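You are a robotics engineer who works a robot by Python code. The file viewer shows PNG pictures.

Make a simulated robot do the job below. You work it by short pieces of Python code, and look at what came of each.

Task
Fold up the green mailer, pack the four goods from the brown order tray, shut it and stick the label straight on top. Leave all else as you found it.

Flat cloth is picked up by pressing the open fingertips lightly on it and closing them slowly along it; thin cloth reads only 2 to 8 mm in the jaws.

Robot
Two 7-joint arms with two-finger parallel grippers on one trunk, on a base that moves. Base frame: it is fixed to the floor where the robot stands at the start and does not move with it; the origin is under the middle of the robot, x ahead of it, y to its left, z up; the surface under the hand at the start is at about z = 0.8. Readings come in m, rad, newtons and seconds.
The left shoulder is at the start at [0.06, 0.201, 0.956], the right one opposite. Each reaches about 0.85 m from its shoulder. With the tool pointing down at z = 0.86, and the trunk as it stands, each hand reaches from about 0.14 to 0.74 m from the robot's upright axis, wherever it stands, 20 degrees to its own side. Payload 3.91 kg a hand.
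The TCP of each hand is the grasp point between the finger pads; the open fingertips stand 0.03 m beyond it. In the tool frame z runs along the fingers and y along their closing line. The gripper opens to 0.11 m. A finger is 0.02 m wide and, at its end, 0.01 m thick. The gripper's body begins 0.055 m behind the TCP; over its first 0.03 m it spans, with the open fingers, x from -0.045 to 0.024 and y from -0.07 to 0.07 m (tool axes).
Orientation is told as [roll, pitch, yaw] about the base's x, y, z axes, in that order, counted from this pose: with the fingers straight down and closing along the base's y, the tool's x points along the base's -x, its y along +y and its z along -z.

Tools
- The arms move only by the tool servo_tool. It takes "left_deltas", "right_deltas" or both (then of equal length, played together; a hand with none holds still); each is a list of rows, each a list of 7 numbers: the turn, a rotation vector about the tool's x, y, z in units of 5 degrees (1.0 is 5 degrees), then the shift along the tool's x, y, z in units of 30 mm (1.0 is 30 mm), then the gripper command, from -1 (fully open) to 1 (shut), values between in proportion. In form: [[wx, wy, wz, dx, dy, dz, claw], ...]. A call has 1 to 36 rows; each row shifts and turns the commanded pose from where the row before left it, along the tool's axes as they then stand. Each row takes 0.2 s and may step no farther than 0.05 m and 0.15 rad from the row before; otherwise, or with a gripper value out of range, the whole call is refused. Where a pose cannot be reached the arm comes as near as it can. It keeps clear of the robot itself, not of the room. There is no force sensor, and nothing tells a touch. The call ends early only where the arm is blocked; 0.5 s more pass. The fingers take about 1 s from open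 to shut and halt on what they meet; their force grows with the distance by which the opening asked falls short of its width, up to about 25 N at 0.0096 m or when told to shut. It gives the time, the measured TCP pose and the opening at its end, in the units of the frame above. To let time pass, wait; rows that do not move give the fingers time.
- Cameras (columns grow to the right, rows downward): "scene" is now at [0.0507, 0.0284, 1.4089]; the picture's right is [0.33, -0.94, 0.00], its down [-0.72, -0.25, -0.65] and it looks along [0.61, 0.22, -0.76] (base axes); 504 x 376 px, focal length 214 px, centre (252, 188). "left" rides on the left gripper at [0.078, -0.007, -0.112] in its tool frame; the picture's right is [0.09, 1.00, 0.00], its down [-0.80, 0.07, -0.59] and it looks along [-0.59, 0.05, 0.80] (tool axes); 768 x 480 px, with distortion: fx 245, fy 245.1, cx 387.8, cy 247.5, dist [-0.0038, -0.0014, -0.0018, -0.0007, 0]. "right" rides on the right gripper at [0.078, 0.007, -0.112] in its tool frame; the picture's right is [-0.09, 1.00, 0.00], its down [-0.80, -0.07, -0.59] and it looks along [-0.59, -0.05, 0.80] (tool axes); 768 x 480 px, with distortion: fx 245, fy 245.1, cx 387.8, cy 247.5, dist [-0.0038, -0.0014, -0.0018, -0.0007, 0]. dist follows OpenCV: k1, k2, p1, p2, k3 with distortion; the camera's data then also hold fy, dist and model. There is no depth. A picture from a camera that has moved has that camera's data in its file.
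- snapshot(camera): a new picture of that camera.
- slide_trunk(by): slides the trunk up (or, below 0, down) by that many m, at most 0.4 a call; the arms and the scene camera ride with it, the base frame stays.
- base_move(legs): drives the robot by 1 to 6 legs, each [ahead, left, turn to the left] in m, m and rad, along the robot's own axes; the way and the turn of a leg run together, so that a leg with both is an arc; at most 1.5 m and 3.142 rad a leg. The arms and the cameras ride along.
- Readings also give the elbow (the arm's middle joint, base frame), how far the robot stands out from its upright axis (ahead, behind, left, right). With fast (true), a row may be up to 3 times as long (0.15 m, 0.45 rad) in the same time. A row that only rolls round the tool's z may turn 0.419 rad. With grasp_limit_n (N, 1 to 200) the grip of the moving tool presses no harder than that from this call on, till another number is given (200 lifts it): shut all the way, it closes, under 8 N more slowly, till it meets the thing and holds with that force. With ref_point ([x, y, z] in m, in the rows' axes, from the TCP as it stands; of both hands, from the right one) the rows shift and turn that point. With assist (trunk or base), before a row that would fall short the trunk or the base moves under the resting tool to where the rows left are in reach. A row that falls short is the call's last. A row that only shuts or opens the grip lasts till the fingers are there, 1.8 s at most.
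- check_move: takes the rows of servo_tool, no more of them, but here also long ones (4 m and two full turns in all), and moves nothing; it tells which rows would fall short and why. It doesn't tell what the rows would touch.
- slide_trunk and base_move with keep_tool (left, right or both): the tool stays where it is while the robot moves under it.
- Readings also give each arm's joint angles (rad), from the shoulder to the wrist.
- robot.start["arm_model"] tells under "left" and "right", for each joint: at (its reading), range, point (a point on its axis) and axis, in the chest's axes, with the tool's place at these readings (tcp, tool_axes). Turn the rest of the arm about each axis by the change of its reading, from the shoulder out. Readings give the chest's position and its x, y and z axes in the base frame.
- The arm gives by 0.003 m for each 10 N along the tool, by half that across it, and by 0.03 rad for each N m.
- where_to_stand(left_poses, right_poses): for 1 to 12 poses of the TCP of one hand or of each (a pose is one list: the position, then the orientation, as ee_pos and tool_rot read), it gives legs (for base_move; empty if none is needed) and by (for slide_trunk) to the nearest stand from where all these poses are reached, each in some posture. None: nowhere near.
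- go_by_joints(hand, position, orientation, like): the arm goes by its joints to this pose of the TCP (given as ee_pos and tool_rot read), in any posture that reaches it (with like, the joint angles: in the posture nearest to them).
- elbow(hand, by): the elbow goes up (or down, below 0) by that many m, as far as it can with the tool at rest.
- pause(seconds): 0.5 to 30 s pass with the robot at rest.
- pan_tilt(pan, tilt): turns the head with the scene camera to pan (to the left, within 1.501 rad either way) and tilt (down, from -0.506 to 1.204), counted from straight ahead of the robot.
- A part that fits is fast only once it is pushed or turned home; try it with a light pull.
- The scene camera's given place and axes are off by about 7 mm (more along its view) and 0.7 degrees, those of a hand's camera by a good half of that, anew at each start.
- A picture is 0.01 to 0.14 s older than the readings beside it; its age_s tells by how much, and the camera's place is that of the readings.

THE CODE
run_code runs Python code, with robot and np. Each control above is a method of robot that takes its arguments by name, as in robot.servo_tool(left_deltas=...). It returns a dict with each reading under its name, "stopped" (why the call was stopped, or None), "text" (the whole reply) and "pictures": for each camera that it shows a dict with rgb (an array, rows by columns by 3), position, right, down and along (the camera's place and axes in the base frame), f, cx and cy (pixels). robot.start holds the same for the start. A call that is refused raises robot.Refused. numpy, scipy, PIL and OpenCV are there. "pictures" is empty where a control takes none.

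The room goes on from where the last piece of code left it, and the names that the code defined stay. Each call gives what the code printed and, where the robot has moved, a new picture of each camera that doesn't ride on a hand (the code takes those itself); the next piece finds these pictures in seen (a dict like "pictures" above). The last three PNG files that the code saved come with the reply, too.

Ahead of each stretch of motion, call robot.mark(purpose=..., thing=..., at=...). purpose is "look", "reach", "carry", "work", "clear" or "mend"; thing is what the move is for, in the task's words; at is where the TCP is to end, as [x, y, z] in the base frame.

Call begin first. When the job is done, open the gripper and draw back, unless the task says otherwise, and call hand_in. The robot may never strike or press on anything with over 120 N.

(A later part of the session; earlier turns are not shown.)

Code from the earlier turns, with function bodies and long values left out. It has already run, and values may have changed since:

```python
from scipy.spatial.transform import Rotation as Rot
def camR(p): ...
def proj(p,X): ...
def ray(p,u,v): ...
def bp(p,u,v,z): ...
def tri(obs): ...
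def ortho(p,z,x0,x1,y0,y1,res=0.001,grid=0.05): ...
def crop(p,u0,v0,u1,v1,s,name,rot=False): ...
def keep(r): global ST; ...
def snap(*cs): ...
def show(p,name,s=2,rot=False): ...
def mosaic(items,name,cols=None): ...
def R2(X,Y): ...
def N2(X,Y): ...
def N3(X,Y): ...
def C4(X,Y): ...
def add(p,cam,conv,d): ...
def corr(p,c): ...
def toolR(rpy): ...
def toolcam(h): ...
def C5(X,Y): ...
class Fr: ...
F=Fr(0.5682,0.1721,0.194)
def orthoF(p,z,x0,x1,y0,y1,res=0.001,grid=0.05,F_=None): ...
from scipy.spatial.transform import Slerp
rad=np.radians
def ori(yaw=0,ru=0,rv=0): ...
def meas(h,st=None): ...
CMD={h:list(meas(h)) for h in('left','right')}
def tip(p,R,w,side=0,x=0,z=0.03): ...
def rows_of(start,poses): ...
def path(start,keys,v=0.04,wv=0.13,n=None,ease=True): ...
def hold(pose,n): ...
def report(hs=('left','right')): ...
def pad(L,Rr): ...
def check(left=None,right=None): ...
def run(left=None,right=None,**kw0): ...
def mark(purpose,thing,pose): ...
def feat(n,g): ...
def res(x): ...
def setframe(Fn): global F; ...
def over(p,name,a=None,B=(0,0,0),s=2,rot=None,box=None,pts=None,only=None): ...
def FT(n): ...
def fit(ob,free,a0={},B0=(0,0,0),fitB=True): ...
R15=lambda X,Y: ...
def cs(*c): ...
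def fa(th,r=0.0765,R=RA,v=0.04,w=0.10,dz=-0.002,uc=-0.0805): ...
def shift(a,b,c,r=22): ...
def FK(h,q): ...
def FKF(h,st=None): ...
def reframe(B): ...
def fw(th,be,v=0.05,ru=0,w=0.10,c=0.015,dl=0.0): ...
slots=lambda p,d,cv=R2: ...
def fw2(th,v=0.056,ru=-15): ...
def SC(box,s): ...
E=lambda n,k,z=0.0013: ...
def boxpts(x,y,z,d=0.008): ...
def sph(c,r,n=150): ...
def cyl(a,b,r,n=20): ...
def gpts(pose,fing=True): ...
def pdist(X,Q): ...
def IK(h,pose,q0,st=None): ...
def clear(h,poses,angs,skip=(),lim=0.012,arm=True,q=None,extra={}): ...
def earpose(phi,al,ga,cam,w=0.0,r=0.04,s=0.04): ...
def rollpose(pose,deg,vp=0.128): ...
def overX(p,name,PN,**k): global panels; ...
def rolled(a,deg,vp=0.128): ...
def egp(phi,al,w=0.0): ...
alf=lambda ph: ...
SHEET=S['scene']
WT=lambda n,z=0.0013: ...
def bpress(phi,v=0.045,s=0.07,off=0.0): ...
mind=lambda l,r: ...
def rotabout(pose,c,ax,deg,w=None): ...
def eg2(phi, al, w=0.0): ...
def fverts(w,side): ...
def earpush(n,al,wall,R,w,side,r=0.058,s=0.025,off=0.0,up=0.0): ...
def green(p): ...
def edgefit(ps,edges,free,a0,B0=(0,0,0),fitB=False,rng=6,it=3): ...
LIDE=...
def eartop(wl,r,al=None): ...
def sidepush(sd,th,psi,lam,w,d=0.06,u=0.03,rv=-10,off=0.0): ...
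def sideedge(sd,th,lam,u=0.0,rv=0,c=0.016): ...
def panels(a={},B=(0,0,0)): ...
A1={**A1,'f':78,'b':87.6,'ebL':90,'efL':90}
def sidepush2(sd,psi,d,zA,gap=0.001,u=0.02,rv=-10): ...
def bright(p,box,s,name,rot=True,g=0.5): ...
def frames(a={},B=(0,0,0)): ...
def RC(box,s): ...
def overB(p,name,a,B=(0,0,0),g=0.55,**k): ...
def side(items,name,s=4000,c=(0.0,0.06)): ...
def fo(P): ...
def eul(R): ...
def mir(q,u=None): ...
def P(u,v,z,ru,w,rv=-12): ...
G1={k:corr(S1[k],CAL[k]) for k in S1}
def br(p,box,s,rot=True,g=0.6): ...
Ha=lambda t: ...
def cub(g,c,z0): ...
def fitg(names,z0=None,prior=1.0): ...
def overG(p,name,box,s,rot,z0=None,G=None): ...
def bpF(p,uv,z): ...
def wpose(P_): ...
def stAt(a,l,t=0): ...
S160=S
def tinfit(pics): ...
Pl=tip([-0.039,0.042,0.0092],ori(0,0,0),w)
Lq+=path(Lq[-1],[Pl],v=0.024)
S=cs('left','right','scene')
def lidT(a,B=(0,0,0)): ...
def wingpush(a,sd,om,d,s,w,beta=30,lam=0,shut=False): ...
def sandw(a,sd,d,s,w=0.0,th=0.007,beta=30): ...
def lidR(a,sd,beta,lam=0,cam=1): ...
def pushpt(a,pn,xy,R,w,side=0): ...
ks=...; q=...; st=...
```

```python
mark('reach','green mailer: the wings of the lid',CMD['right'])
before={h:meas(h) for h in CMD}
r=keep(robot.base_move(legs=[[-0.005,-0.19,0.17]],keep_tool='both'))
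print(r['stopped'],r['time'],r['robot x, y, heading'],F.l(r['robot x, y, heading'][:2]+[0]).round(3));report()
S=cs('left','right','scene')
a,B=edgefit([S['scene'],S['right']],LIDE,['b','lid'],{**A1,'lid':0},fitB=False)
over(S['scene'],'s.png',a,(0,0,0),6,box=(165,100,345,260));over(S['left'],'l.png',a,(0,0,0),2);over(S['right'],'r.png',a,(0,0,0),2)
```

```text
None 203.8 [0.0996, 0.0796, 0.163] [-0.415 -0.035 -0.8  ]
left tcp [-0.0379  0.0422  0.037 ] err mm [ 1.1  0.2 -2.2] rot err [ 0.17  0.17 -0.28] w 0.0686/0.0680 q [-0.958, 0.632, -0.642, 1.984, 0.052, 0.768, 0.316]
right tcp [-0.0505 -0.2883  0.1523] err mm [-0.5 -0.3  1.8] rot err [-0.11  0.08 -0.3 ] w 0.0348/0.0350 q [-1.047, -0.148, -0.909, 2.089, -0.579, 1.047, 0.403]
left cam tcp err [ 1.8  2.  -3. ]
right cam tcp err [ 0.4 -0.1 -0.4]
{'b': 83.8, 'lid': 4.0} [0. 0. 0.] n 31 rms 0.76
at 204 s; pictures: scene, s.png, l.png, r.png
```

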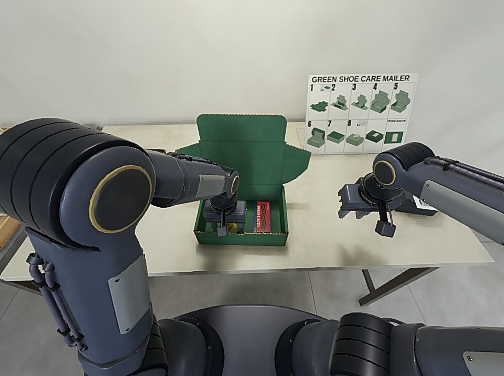

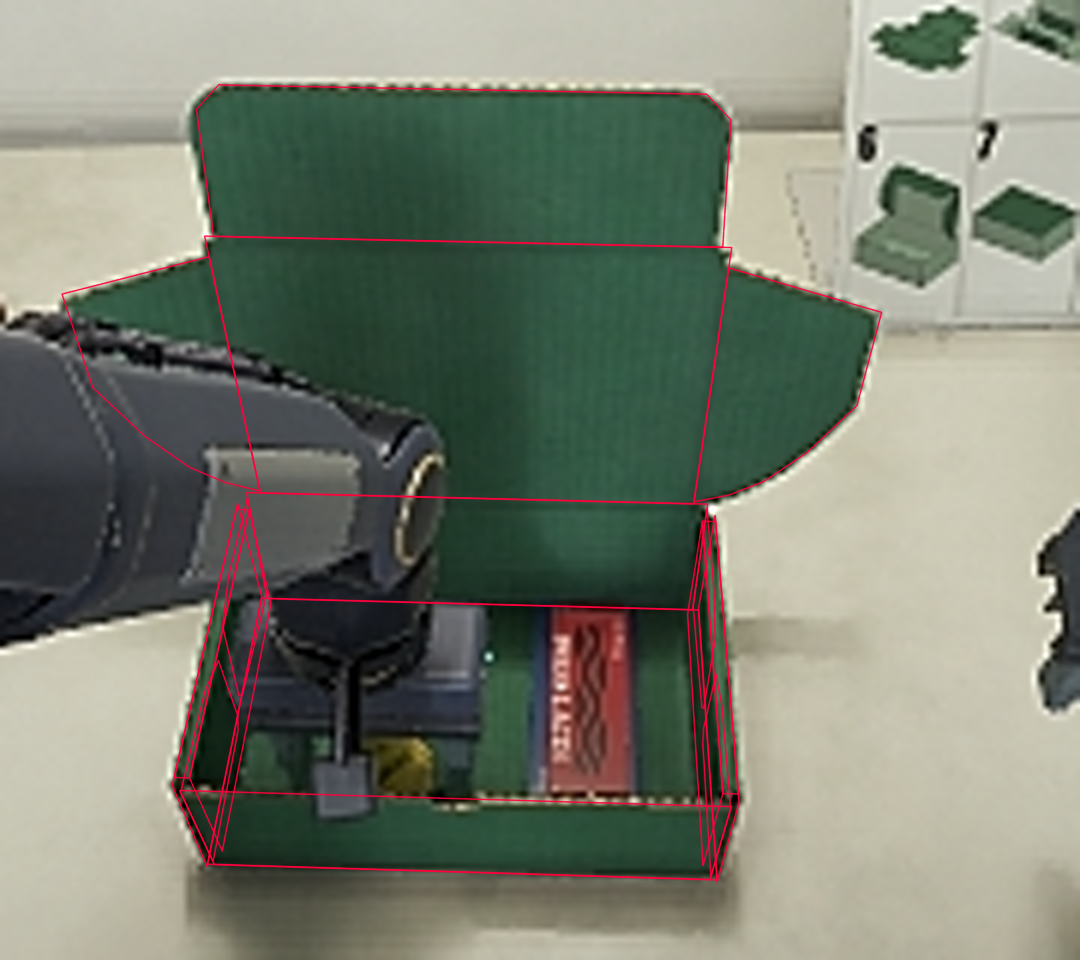

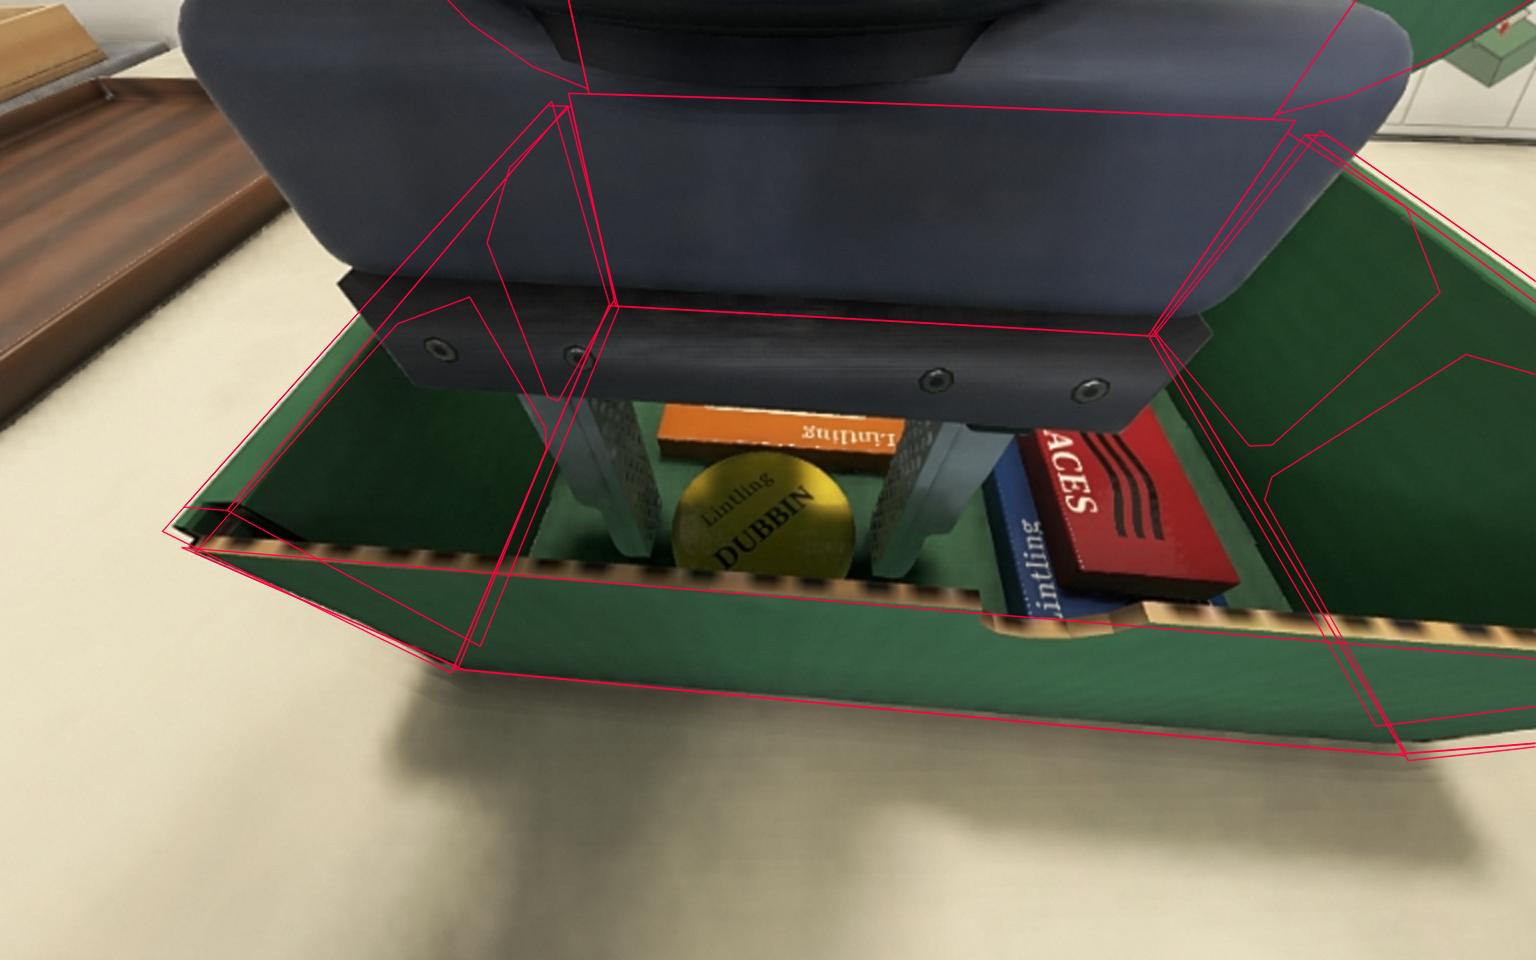

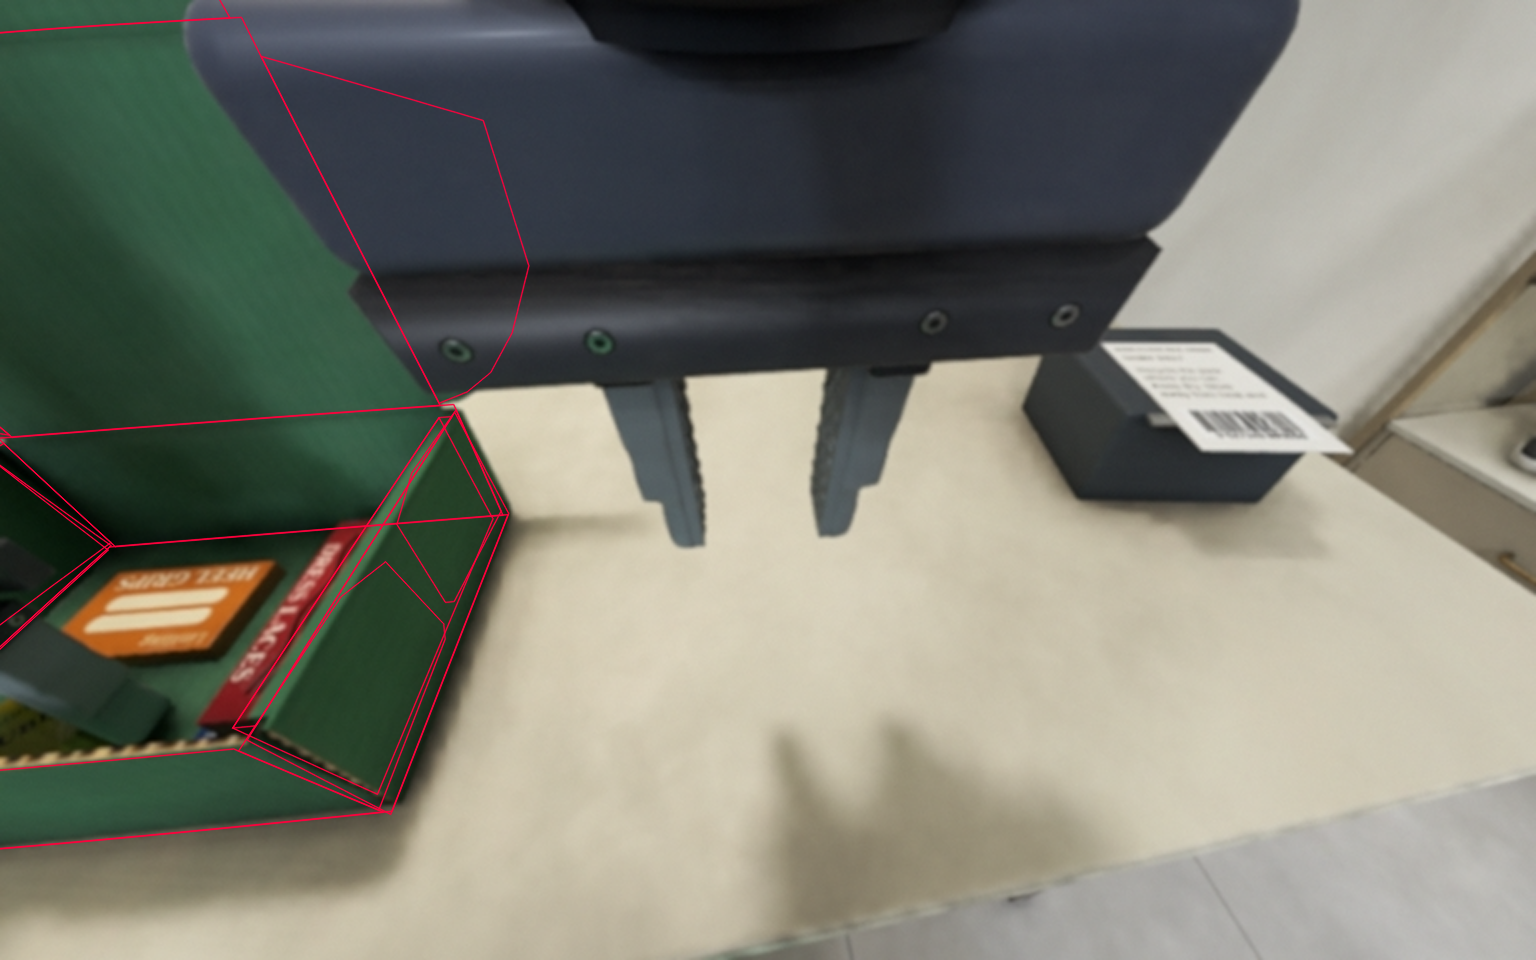

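```python
CMD['left'][0]=CMD['left'][0]+np.array([0.0013,0.001,-0.0025]);CMD['right'][0]=CMD['right'][0]+np.array([0,-0.0002,0.0007])
pl,pr=S['left'],S['right']
def bx(u,v,z): return ('base',np.array([u,v,z]))
ob=[(pl,bx(-.0846,.1295,.0863),R2(173,526)),(pl,bx(-.0846,.1295,0),R2(448,664)),(pl,bx(-.085,-.1245,0),R2(1403,742)),
    (pr,bx(-.0846,-.1295,.0863),R2(268,729)),(pr,bx(-.0846,-.1295,0),R2(403,800)),(pr,bx(.0846,-.1295,.0863),R2(459,410)),(pr,bx(.0846,-.1295,0),R2(510,513))]
p=S160['left']
ob+=[(p,bx(-.0846,.1295,.0863),R2(40,786)),(p,bx(-.0846,-.1295,.0863),R2(1011,891)),(p,bx(.0846,.1295,.0863),R2(375,362))]
_,B=fit(ob,[],A1)
reframe(B)
a,_=edgefit([S['scene'],S160['scene'],Ha(192.4)['scene']],LIDE,['b'],{**A1,'lid':0})
a,_=edgefit([S['scene'],S160['scene'],Ha(192.4)['scene']],LIDE,['b','lid','wL','wR','flap'],{**A1,'lid':0})
print(CMD)
```

```text
{} B [ 0.0027 -0.0016  0.5783] res [ 3.5  3.7 -5.5 -2.7  6.4 -1.7  1.2  2.9 -1.6 -1.5 -0.6  2.1 -2.2  1.4  2.6  0.5 -8.  -1.5  1.1  2.8]
frame [0.5094 0.1664 0.7997] 0.14 in F0 [-0.0579  0.0058  0.    ]
{'b': 87.2} [0. 0. 0.] n 90 rms 0.89
{'b': 97.2, 'lid': -16.6, 'wL': -2.3, 'wR': -2.3, 'flap': 6.5} [0. 0. 0.] n 88 rms 0.66
{'left': [array([-0.03990581,  0.0450027 ,  0.0367    ]), array([[-0.99994907,  0.0100925 ,  0.        ],
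       [ 0.0100925 ,  0.99994907,  0.        ],
       [ 0.        ,  0.        , -1.        ]]), 0.068], 'right': [array([-0.05554781, -0.28605629,  0.1512    ]), array([[-0.97809778,  0.0100925 ,  0.2079011 ],
       [ 0.00987195,  0.99994907, -0.00209835],
       [-0.20791169,  0.        , -0.9781476 ]]), 0.035]}
at 204 s; pictures: none, as the robot has not moved
```

```python
A1.update({'b':87,'lid':0})
BE=25;SW=0.108
k0=wingpush(A1,-1,0,0.06,SW,0.066,BE);en=lidT(A1)[:3,2]
pre=(k0[0]-en*0.012,k0[1],0.066);out=(pre[0]-k0[1][:,2]*0.05-en*0.0,k0[1],0.066)
mid=(np.array([0.04,-0.285,0.19]),Slerp([0,1],Rot.from_matrix([CMD['right'][1],k0[1]]))(0.55).as_matrix(),0.055)
Rq=path(CMD['right'],[mid,out,pre],v=0.035,wv=0.135)
clear('right',Rq,A1,lim=0.02)
s=CMD['left'];Lq=hold(s,len(Rq)-4)+[(np.array([s[0][0],s[0][1],z]),s[1],s[2]) for z in(0.034,0.031,0.028,0.026)]
check(Lq,Rq)
mark('reach','green mailer: the right wing of the lid',pre)
run(Lq,Rq)
S=cs('left','right','scene')
over(S['scene'],'s.png',A1,(0,0,0),6,box=(185,100,385,260));over(S['right'],'r.png',A1,(0,0,0),2)
```

```text
0 [-0.05  -0.286  0.154] q [-0.93 -0.07 -0.86  2.04 -0.46  1.04  0.34] | 
1 [-0.044 -0.286  0.157] q [-0.81 -0.02 -0.79  1.98 -0.35  1.07  0.29] | 
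2 [-0.037 -0.286  0.16 ] q [-0.69  0.04 -0.72  1.92 -0.25  1.11  0.27] | 
3 [-0.029 -0.286  0.164] q [-0.57  0.09 -0.65  1.85 -0.16  1.17  0.26] | 
4 [-0.02  -0.286  0.167] q [-0.46  0.14 -0.58  1.78 -0.07  1.23  0.27] | 
5 [-0.009 -0.286  0.172] q [-0.35  0.19 -0.52  1.7   0.01  1.31  0.29] | 
6 [ 0.002 -0.286  0.176] q [-0.26  0.25 -0.47  1.62  0.08  1.38  0.33] | 
7 [ 0.014 -0.285  0.18 ] q [-0.17  0.3  -0.42  1.54  0.15  1.46  0.39] | 
8 [ 0.026 -0.285  0.185] q [-0.09  0.35 -0.37  1.46  0.23  1.53  0.46] | 
9 [ 0.04  -0.285  0.19 ] q [-0.02  0.41 -0.33  1.38  0.3   1.6   0.54] | 
10 [ 0.056 -0.284  0.195] q [ 0.05  0.46 -0.28  1.29  0.37  1.66  0.63] | 
11 [ 0.076 -0.282  0.202] q [ 0.1   0.53 -0.24  1.2   0.45  1.72  0.74] | 
12 [ 0.096 -0.278  0.208] q [ 0.14  0.59 -0.21  1.1   0.52  1.76  0.86] | 
13 [ 0.116 -0.274  0.214] q [ 0.18  0.64 -0.17  1.02  0.59  1.79  0.99] | 
14 [ 0.132 -0.268  0.218] q [ 0.2   0.69 -0.14  0.96  0.66  1.79  1.1 ] | 
15 [ 0.143 -0.261  0.222] q [ 0.22  0.71 -0.12  0.94  0.72  1.77  1.2 ] | 
16 [ 0.15  -0.254  0.224] q [ 0.23  0.71 -0.1   0.97  0.77  1.73  1.28] | 
17 [ 0.151 -0.246  0.223] q [ 0.24  0.7  -0.08  1.01  0.8   1.69  1.31] | 
18 [ 0.15  -0.226  0.214] q [ 0.21  0.69 -0.07  1.07  0.79  1.63  1.3 ] | f-/wR 12
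19 [ 0.15  -0.204  0.203] q [ 0.19  0.69 -0.05  1.13  0.79  1.56  1.28] | f-/wR 7
20 rows every row is in reach
t 208.2
left tcp [-0.0397  0.0439  0.0326] err mm [ 0.2 -1.1  6.6] rot err [-0.   -0.06 -0.28] w 0.0678/0.0680 q [-0.948, 0.642, -0.634, 1.991, 0.059, 0.749, 0.311]
right tcp [ 0.1505 -0.2064  0.2045] err mm [ 0.9 -2.2  1.7] rot err [ 0.09  0.08 -0.29] w 0.0659/0.0660 q [-0.056, 0.735, -0.527, 1.133, 1.059, 1.71, 1.173]
left cam tcp err [0.4 1.4 5.6]
right cam tcp err [ 0.8 -1.5  1.2]
at 208 s; pictures: scene, s.png, r.png
```

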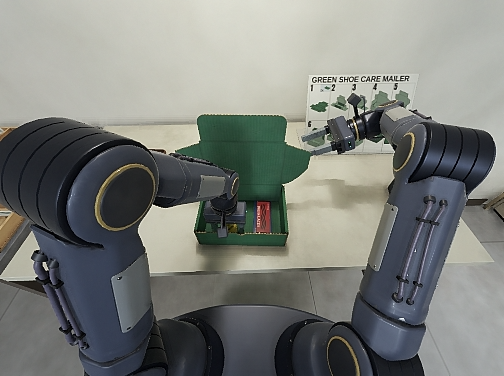

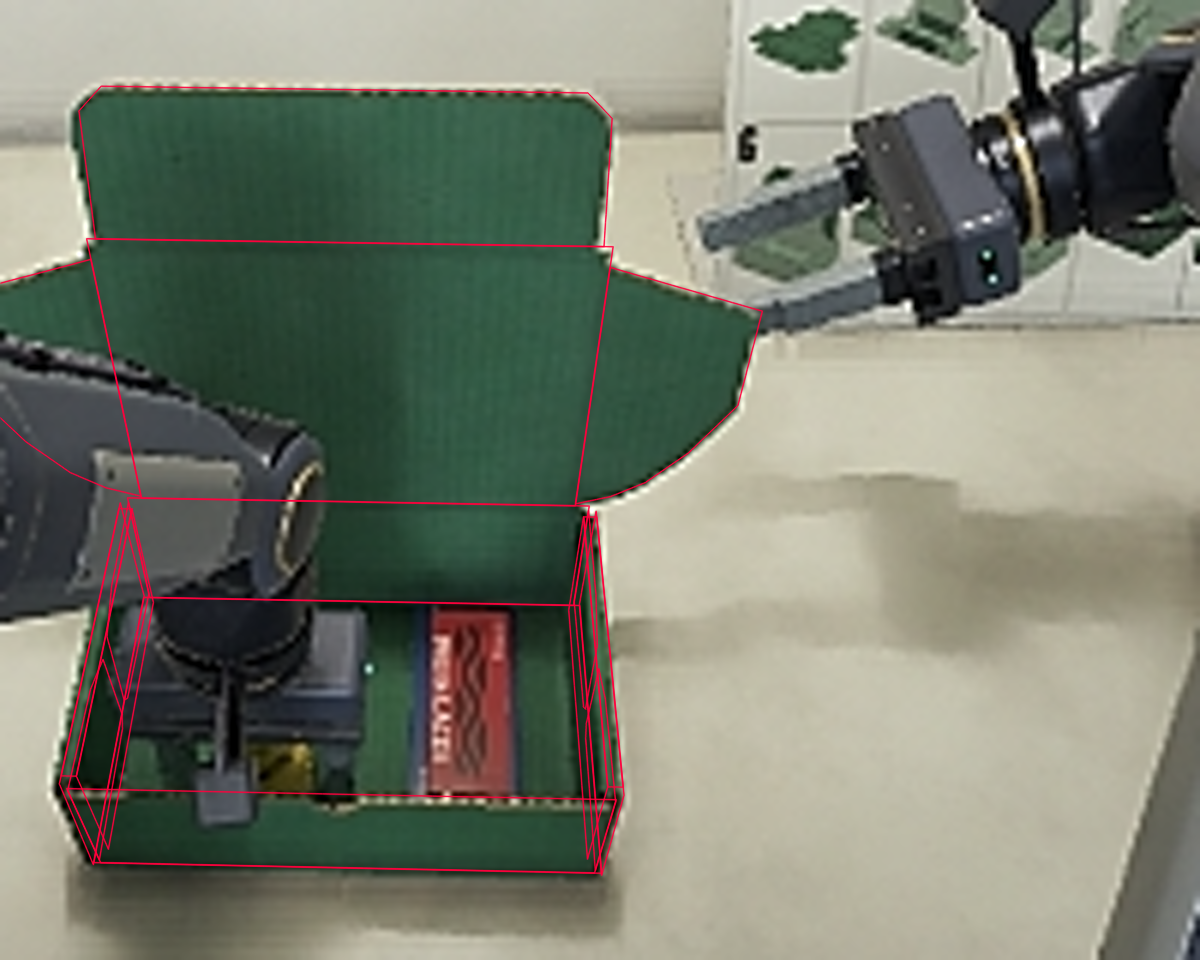

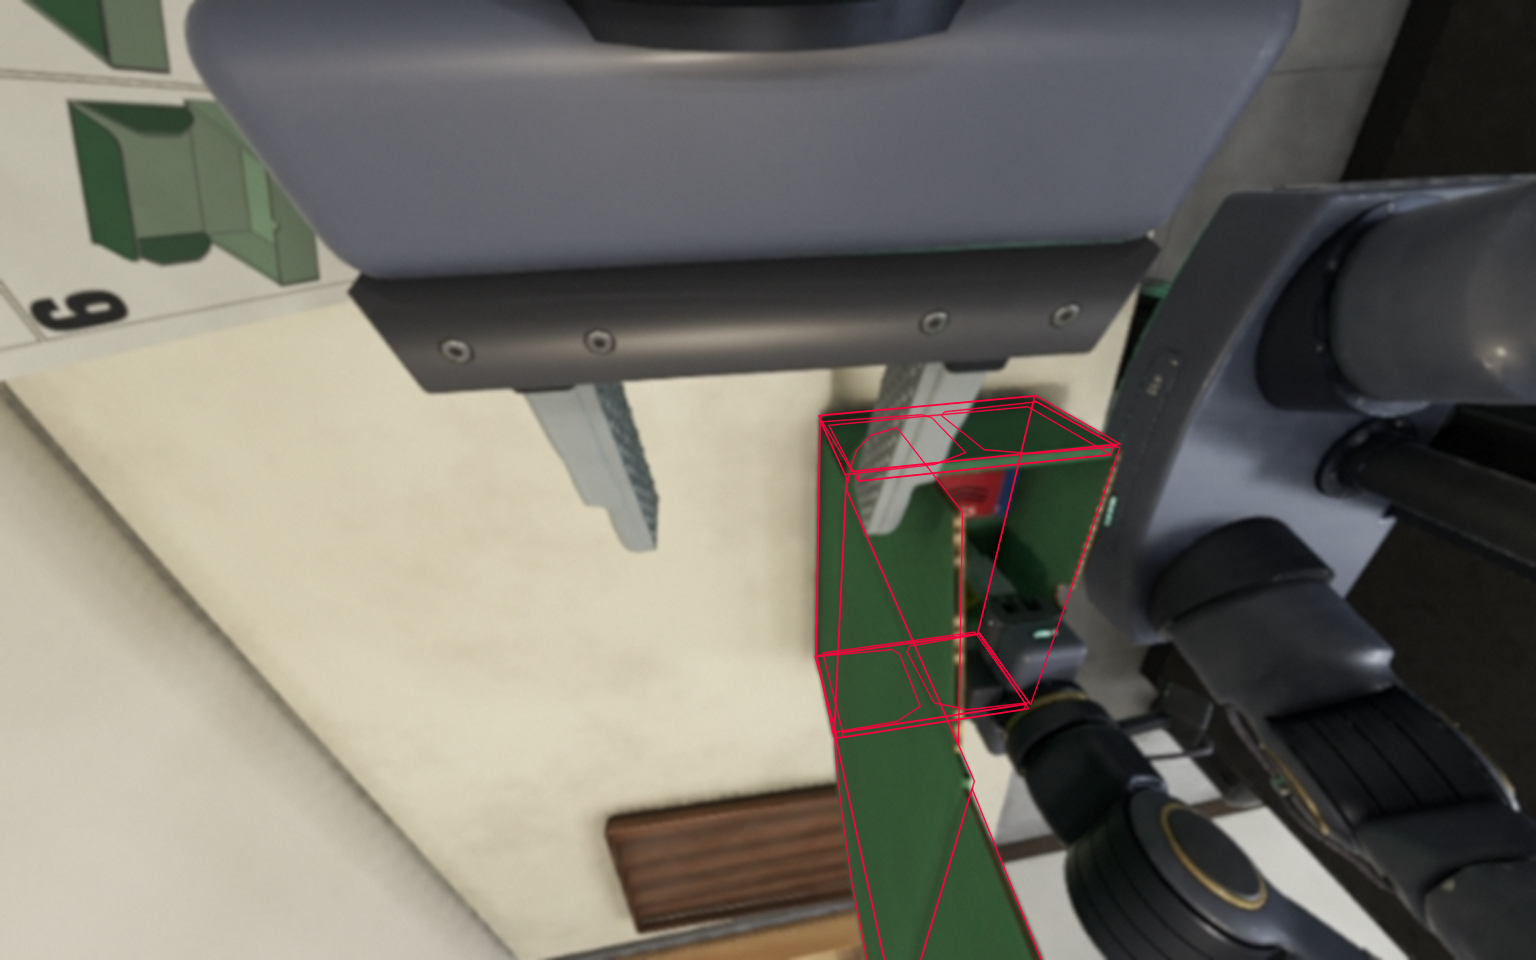

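```python
ks=[wingpush(A1,-1,om,d,SW,0.066,BE) for om,d in((0,.06),(20,.06),(40,.059),(60,.058),(80,.057),(95,.056),(110,.056))]
T=lidT(A1)
for k in ks:
    tp=[(np.linalg.inv(T)@np.r_[k[0]+k[1]@[0,s*k[2]/2,0.03],1])[:3] for s in(1,-1)];print(np.round(tp,4).tolist())
Rq=path(CMD['right'],ks,v=0.014)
print(len(Rq),[mind(CMD['left'],k) for k in ks[-2:]])
mark('work','green mailer: fold the right wing of the lid in',Rq[-1])
run(None,Rq)
S=cs('right','scene')
a={**A1,'wR':110}
over(S['scene'],'s.png',a,(0,0,0),6,box=(185,100,385,260));over(S['right'],'r.png',a,(0,0,0),2)
```

```text
[[0.2755, -0.177, -0.0752], [0.2755, -0.177, -0.0092]]
[[0.2699, -0.1767, -0.0551], [0.2699, -0.1767, 0.0109]]
[[0.2676, -0.1672, -0.0371], [0.2676, -0.1672, 0.0289]]
[[0.2669, -0.1518, -0.0237], [0.2669, -0.1518, 0.0423]]
[[0.2667, -0.1331, -0.0151], [0.2667, -0.1331, 0.0509]]
[[0.2667, -0.1182, -0.0124], [0.2667, -0.1182, 0.0536]]
[[0.2668, -0.104, -0.0129], [0.2668, -0.104, 0.0531]]
11 [0.114, 0.102]
t 210.8
left tcp [-0.0397  0.0439  0.0326] err mm [ 0.2 -1.1  6.6] rot err [ 0.    0.06 -0.28] w 0.0678/0.0680 q [-0.946, 0.641, -0.635, 1.99, 0.058, 0.75, 0.309]
right tcp [ 0.0757 -0.1352  0.1984] err mm [ 0.7 -4.1  0.4] rot err [-0.26 -0.03 -0.26] w 0.0656/0.0660 q [-0.271, 0.532, -0.538, 1.569, 1.025, 1.471, 1.082]
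right cam tcp err [ 0.3 -2.2  0.5]
at 211 s; pictures: scene, s.png, r.png
```

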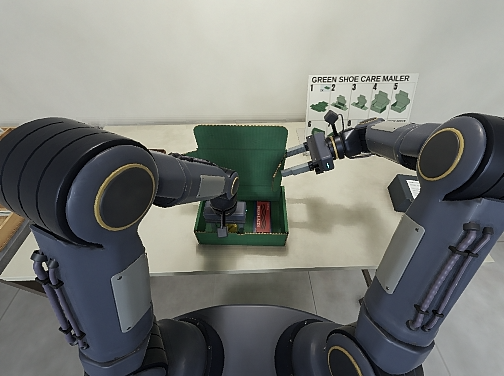

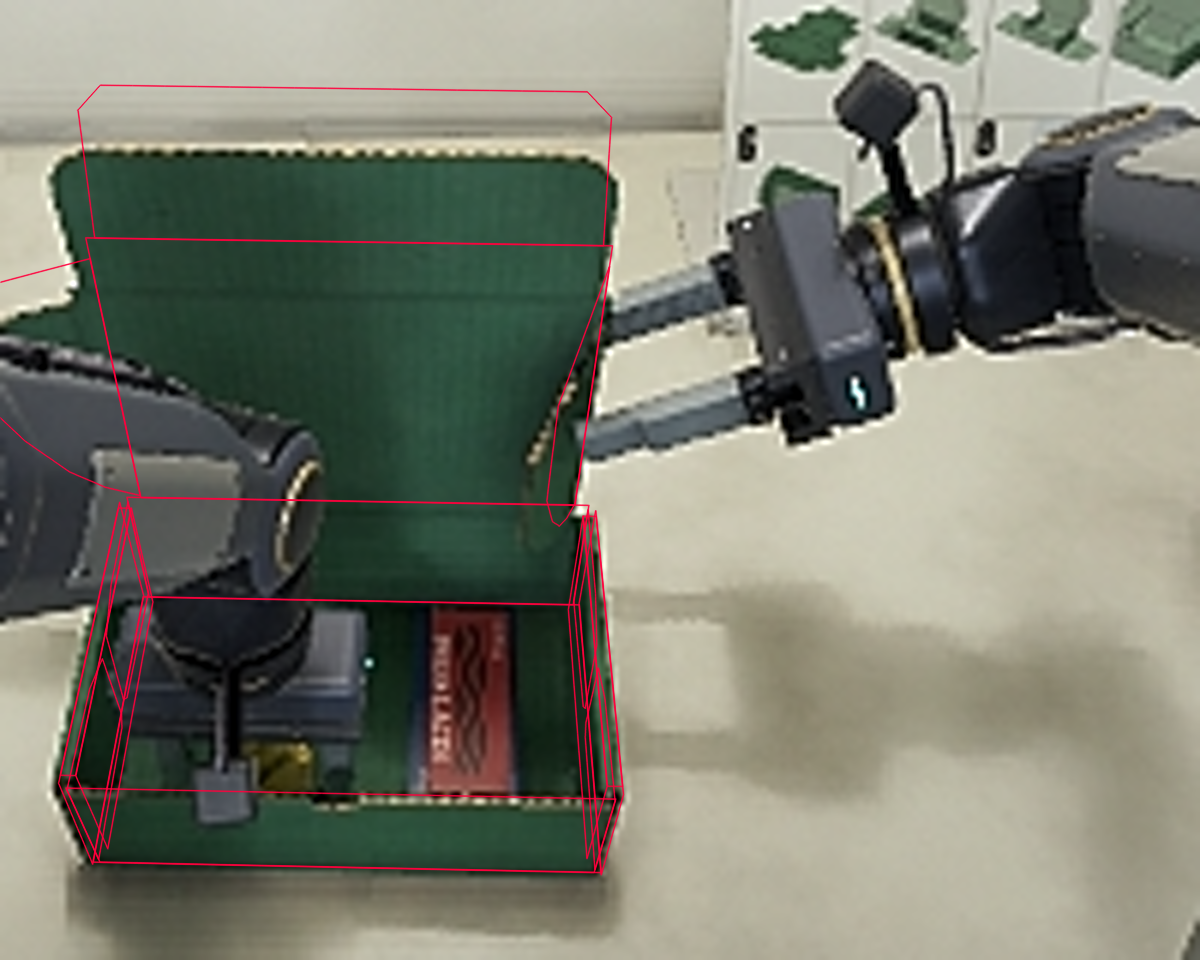

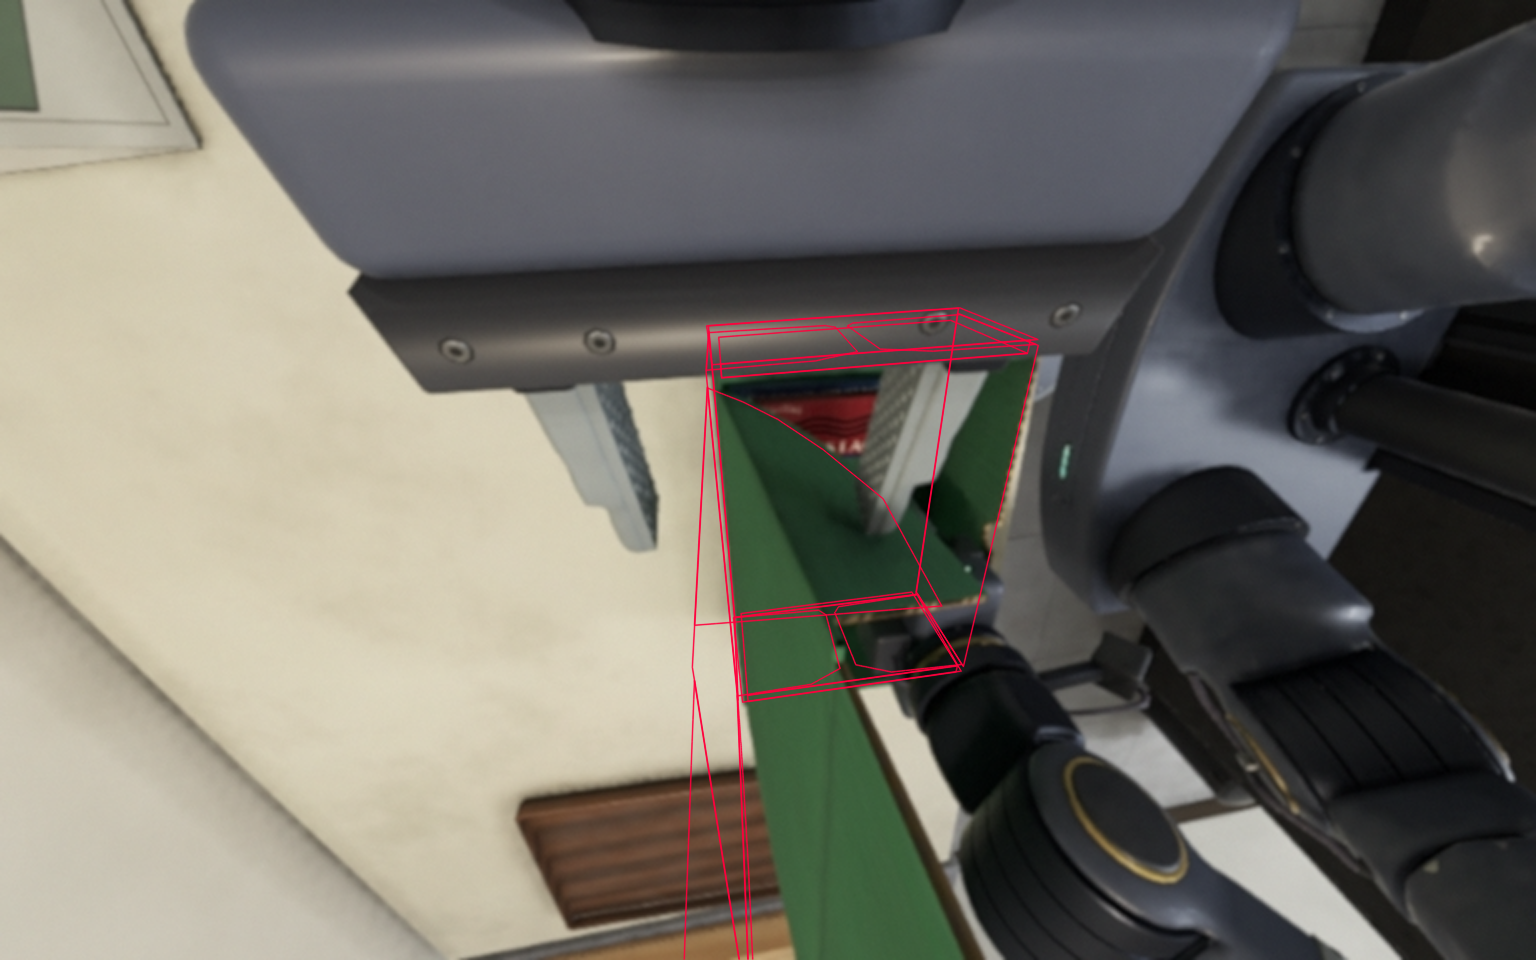

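```python
a,_=edgefit([S['scene']],[('flap',(0.406,-0.09),(0.406,0.09)),('flap',(0.34,0.113),(0.39,0.11))],['lid'],{**A1,'b':90,'lid':6,'wR':113})
over(S['right'],'r.png',a,(0,0,0),1.5)
A2={**A1,'b':89,'lid':1.5};T=lidT(A2);R=lidR(A2,-1,BE)
def lidpose(T,R,v,s,nf,nr): return tip((T@[0.1675+s,v,0.0013+(nf+nr)/2,1])[:3],R,max(nf-nr,0))
cur=[(np.linalg.inv(T)@np.r_[CMD['right'][0]+CMD['right'][1]@[0,s*0.033,0.03],1])[:3] for s in(1,-1)];print(np.round(cur,4))
ks=[lidpose(T,R,-0.091,0.102,0.037,-0.008),lidpose(T,R,-0.081,0.104,0.027,-0.005),lidpose(T,R,-0.075,0.106,0.016,-0.004),lidpose(T,R,-0.072,0.107,0.007,-0.003)]
SAND=sandw(A2,-1,0.045,0.107,beta=BE)
Rq=path(CMD['right'],ks,v=0.008)+[SAND,SAND]
print([round(k[2],3) for k in Rq],mind(CMD['left'],SAND))
mark('work','green mailer: fold the right wing of the lid in',SAND)
run(None,Rq)
S=cs('right','scene')
a={**A2,'wR':172}
over(S['scene'],'s.png',a,(0,0,0),6,box=(165,100,365,260));over(S['right'],'b.png',a,(0,0,0),2)
```

```text
{'lid': 6.6} [0. 0. 0.] n 14 rms 0.68
[[ 0.2656 -0.104  -0.0219]
 [ 0.2696 -0.104   0.044 ]]
[0.059, 0.051, 0.043, 0.035, 0.027, 0.018, 0.01, 0.0, 0.0] 0.106
t 213.7
left tcp [-0.0391  0.0455  0.0336] err mm [0.8 0.5 7.6] rot err [-0.06 -0.11  0.24] w 0.0679/0.0680 q [-0.948, 0.642, -0.637, 1.988, 0.059, 0.749, 0.318]
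right tcp [ 0.0836 -0.1002  0.2049] err mm [ 1.6 -1.  -0. ] rot err [-0.03  0.43  0.81] w 0.0081/0.0000 q [-0.319, 0.545, -0.501, 1.562, 1.052, 1.401, 1.075]
right cam tcp err [ 1.9 -0.9 -0.2]
at 214 s; pictures: scene, r.png, s.png, b.png
```

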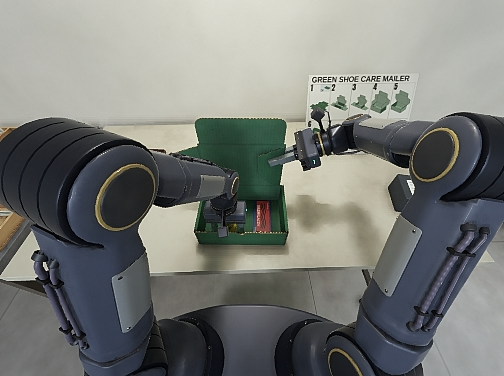

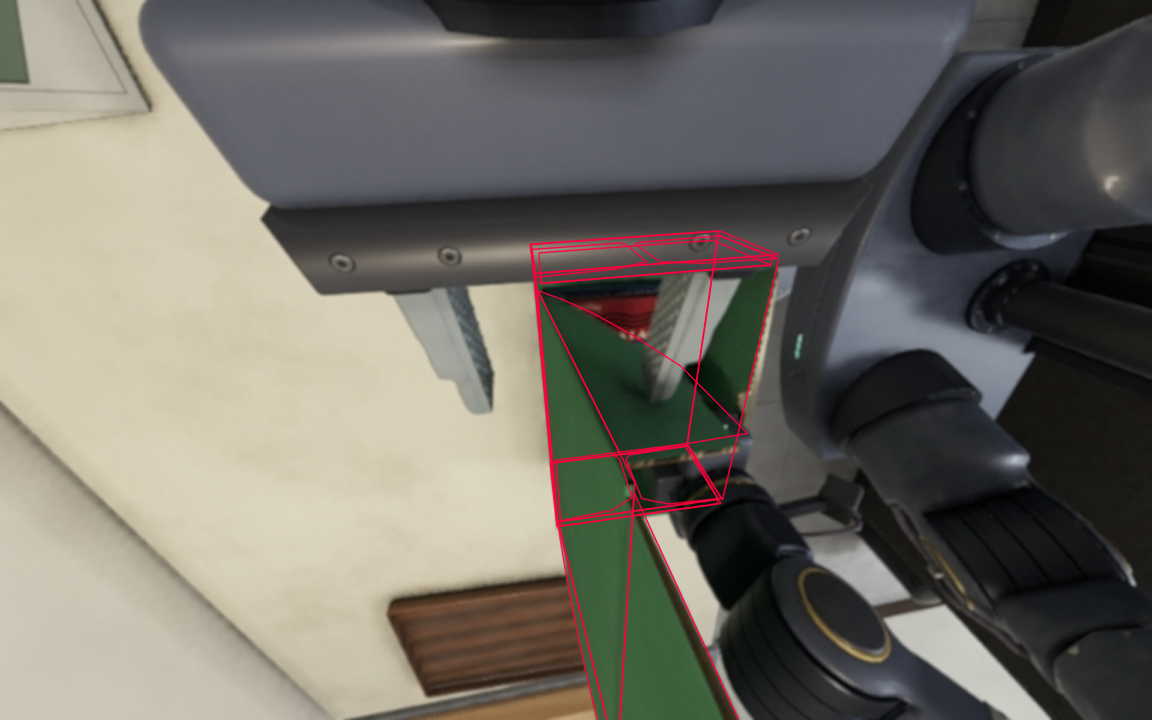

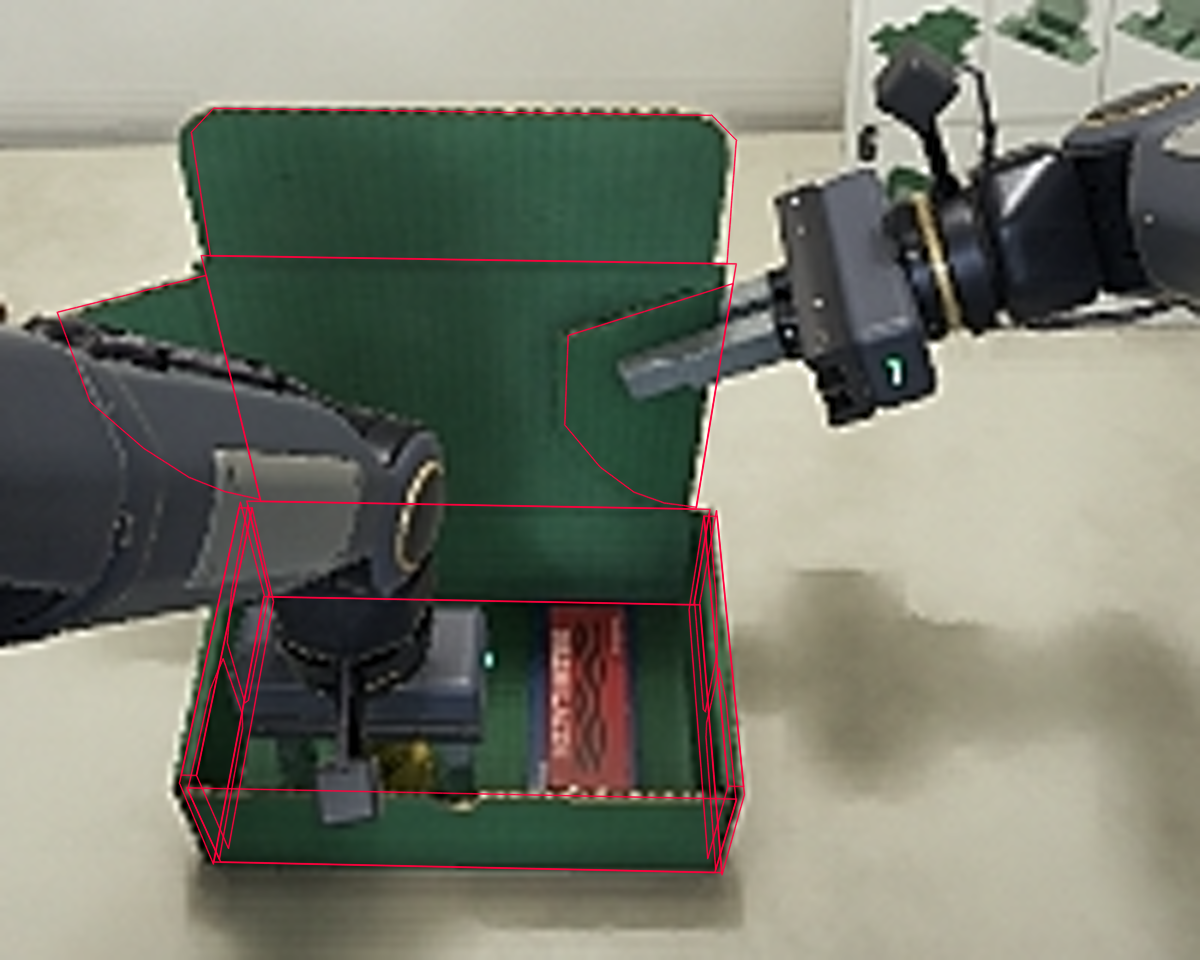

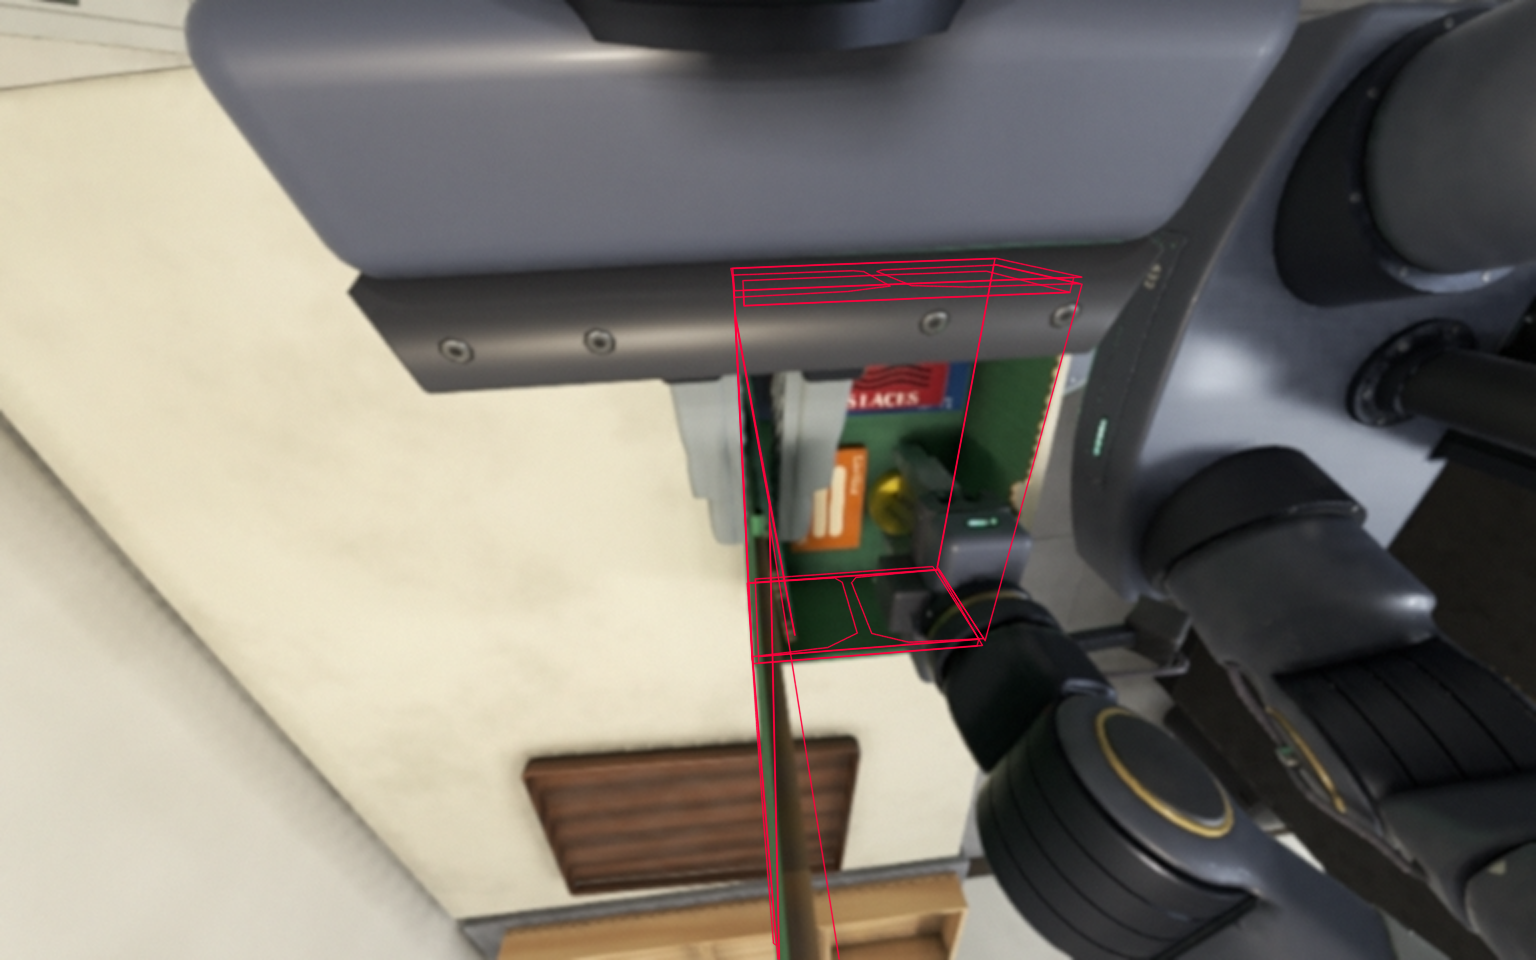

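```python
RW=ori(-90,-45,0)
k0=pushpt({**A2,'wL':0},'wL',(0.1675+0.115,0.117+0.052),RW,0)
pre=(k0[0]+[0.016,0.004,0],RW,0.0)
s=CMD['left']
ks=[(np.array([-0.04,0.047,0.10]),s[1],0.068),(np.array([-0.038,0.10,0.15]),ori(-12,-5,0),0.055),(np.array([0.0,0.235,0.2]),ori(-48,-25,0),0.02),(np.array([0.085,0.255,0.235]),ori(-80,-41,0),0.0),(pre[0]+[0,0.036,0.024],RW,0.0),pre]
Lq=path(s,ks,v=0.036,wv=0.135)
clear('left',Lq,{**A2,'wR':172},lim=0.018)
r0=CMD['right'];Rq=[(r0[0]-[0,0,z],r0[1],0.0) for z in(0.001,0.002)]
print(min(mind(k,r0) for k in Lq));check(Lq,Rq)
```

```text
0 [-0.04   0.045  0.049] q [-0.93  0.59 -0.6   1.97  0.    0.8   0.37] | 
1 [-0.04   0.046  0.073] q [-0.92  0.53 -0.56  1.95 -0.06  0.88  0.42] | 
2 [-0.04   0.047  0.096] q [-0.9   0.47 -0.51  1.92 -0.11  0.96  0.46] | 
3 [-0.04   0.057  0.119] q [-0.85  0.39 -0.45  1.9  -0.15  1.02  0.4 ] | 
4 [-0.039  0.084  0.14 ] q [-0.75  0.3  -0.41  1.89 -0.17  1.08  0.27] | 
5 [-0.037  0.109  0.155] q [-0.65  0.23 -0.37  1.88 -0.17  1.12  0.1 ] | 
6 [-0.034  0.137  0.166] q [-0.54  0.17 -0.34  1.87 -0.14  1.14 -0.12] | 
7 [-0.028  0.167  0.176] q [-0.42  0.13 -0.32  1.83 -0.08  1.17 -0.37] | 
8 [-0.02   0.196  0.184] q [-0.29  0.13 -0.31  1.77 -0.01  1.23 -0.63] | 
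9 [-0.011  0.22   0.191] q [-0.17  0.15 -0.29  1.69  0.06  1.3  -0.86] | 
10 [-0.001  0.234  0.199] q [-0.07  0.19 -0.26  1.61  0.13  1.37 -1.05] | 
11 [0.012 0.241 0.207] q [ 0.    0.23 -0.22  1.54  0.19  1.41 -1.21] | 
12 [0.029 0.247 0.215] q [ 0.07  0.27 -0.18  1.45  0.24  1.46 -1.35] | 
13 [0.048 0.251 0.221] q [ 0.13  0.34 -0.14  1.35  0.29  1.52 -1.48] | 
14 [0.066 0.254 0.228] q [ 0.18  0.4  -0.09  1.25  0.34  1.58 -1.58] | 
15 [0.083 0.255 0.234] q [ 0.22  0.46 -0.06  1.15  0.37  1.64 -1.66] | 
16 [0.1   0.247 0.241] q [ 0.23  0.52 -0.02  1.06  0.4   1.67 -1.72] | 
17 [0.111 0.23  0.246] q [ 0.22  0.54  0.01  1.04  0.42  1.66 -1.78] | 
18 [0.111 0.213 0.238] q [ 0.19  0.54  0.01  1.09  0.42  1.61 -1.77] | f-/wL 15
19 [0.111 0.194 0.222] q [ 0.17  0.53  0.01  1.16  0.42  1.53 -1.78] | f-/wL 9
0.095
20 rows every row is in reach
at 214 s; pictures: scene
```

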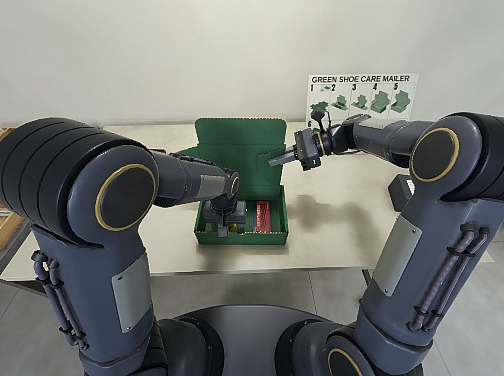

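```python
mark('reach','green mailer: the left wing of the lid',pre)
run(Lq,Rq)
S=cs('left','right','scene')
a={**A2,'wR':172}
over(S['scene'],'s.png',a,(0,0,0),6,box=(155,100,355,260));over(S['left'],'l.png',a,(0,0,0),2);over(S['right'],'r.png',a,(0,0,0),2)
```

```text
t 218.1
left tcp [0.112  0.1932 0.2219] err mm [ 1.5 -0.8  0.2] rot err [ 0.14  0.32 -0.28] w 0.0000/0.0000 q [-0.131, 0.567, -0.489, 1.162, 0.658, 1.628, -1.915]
right tcp [ 0.0841 -0.0998  0.2048] err mm [ 2.2 -0.7  1.9] rot err [ 0.09  0.04 -0.14] w 0.0080/0.0000 q [-0.323, 0.534, -0.503, 1.578, 1.059, 1.384, 1.068]
left cam tcp err [ 1.7 -0.9 -1.3]
right cam tcp err [ 0.7 -0.9  0.3]
at 218 s; pictures: scene, s.png, l.png, r.png
```

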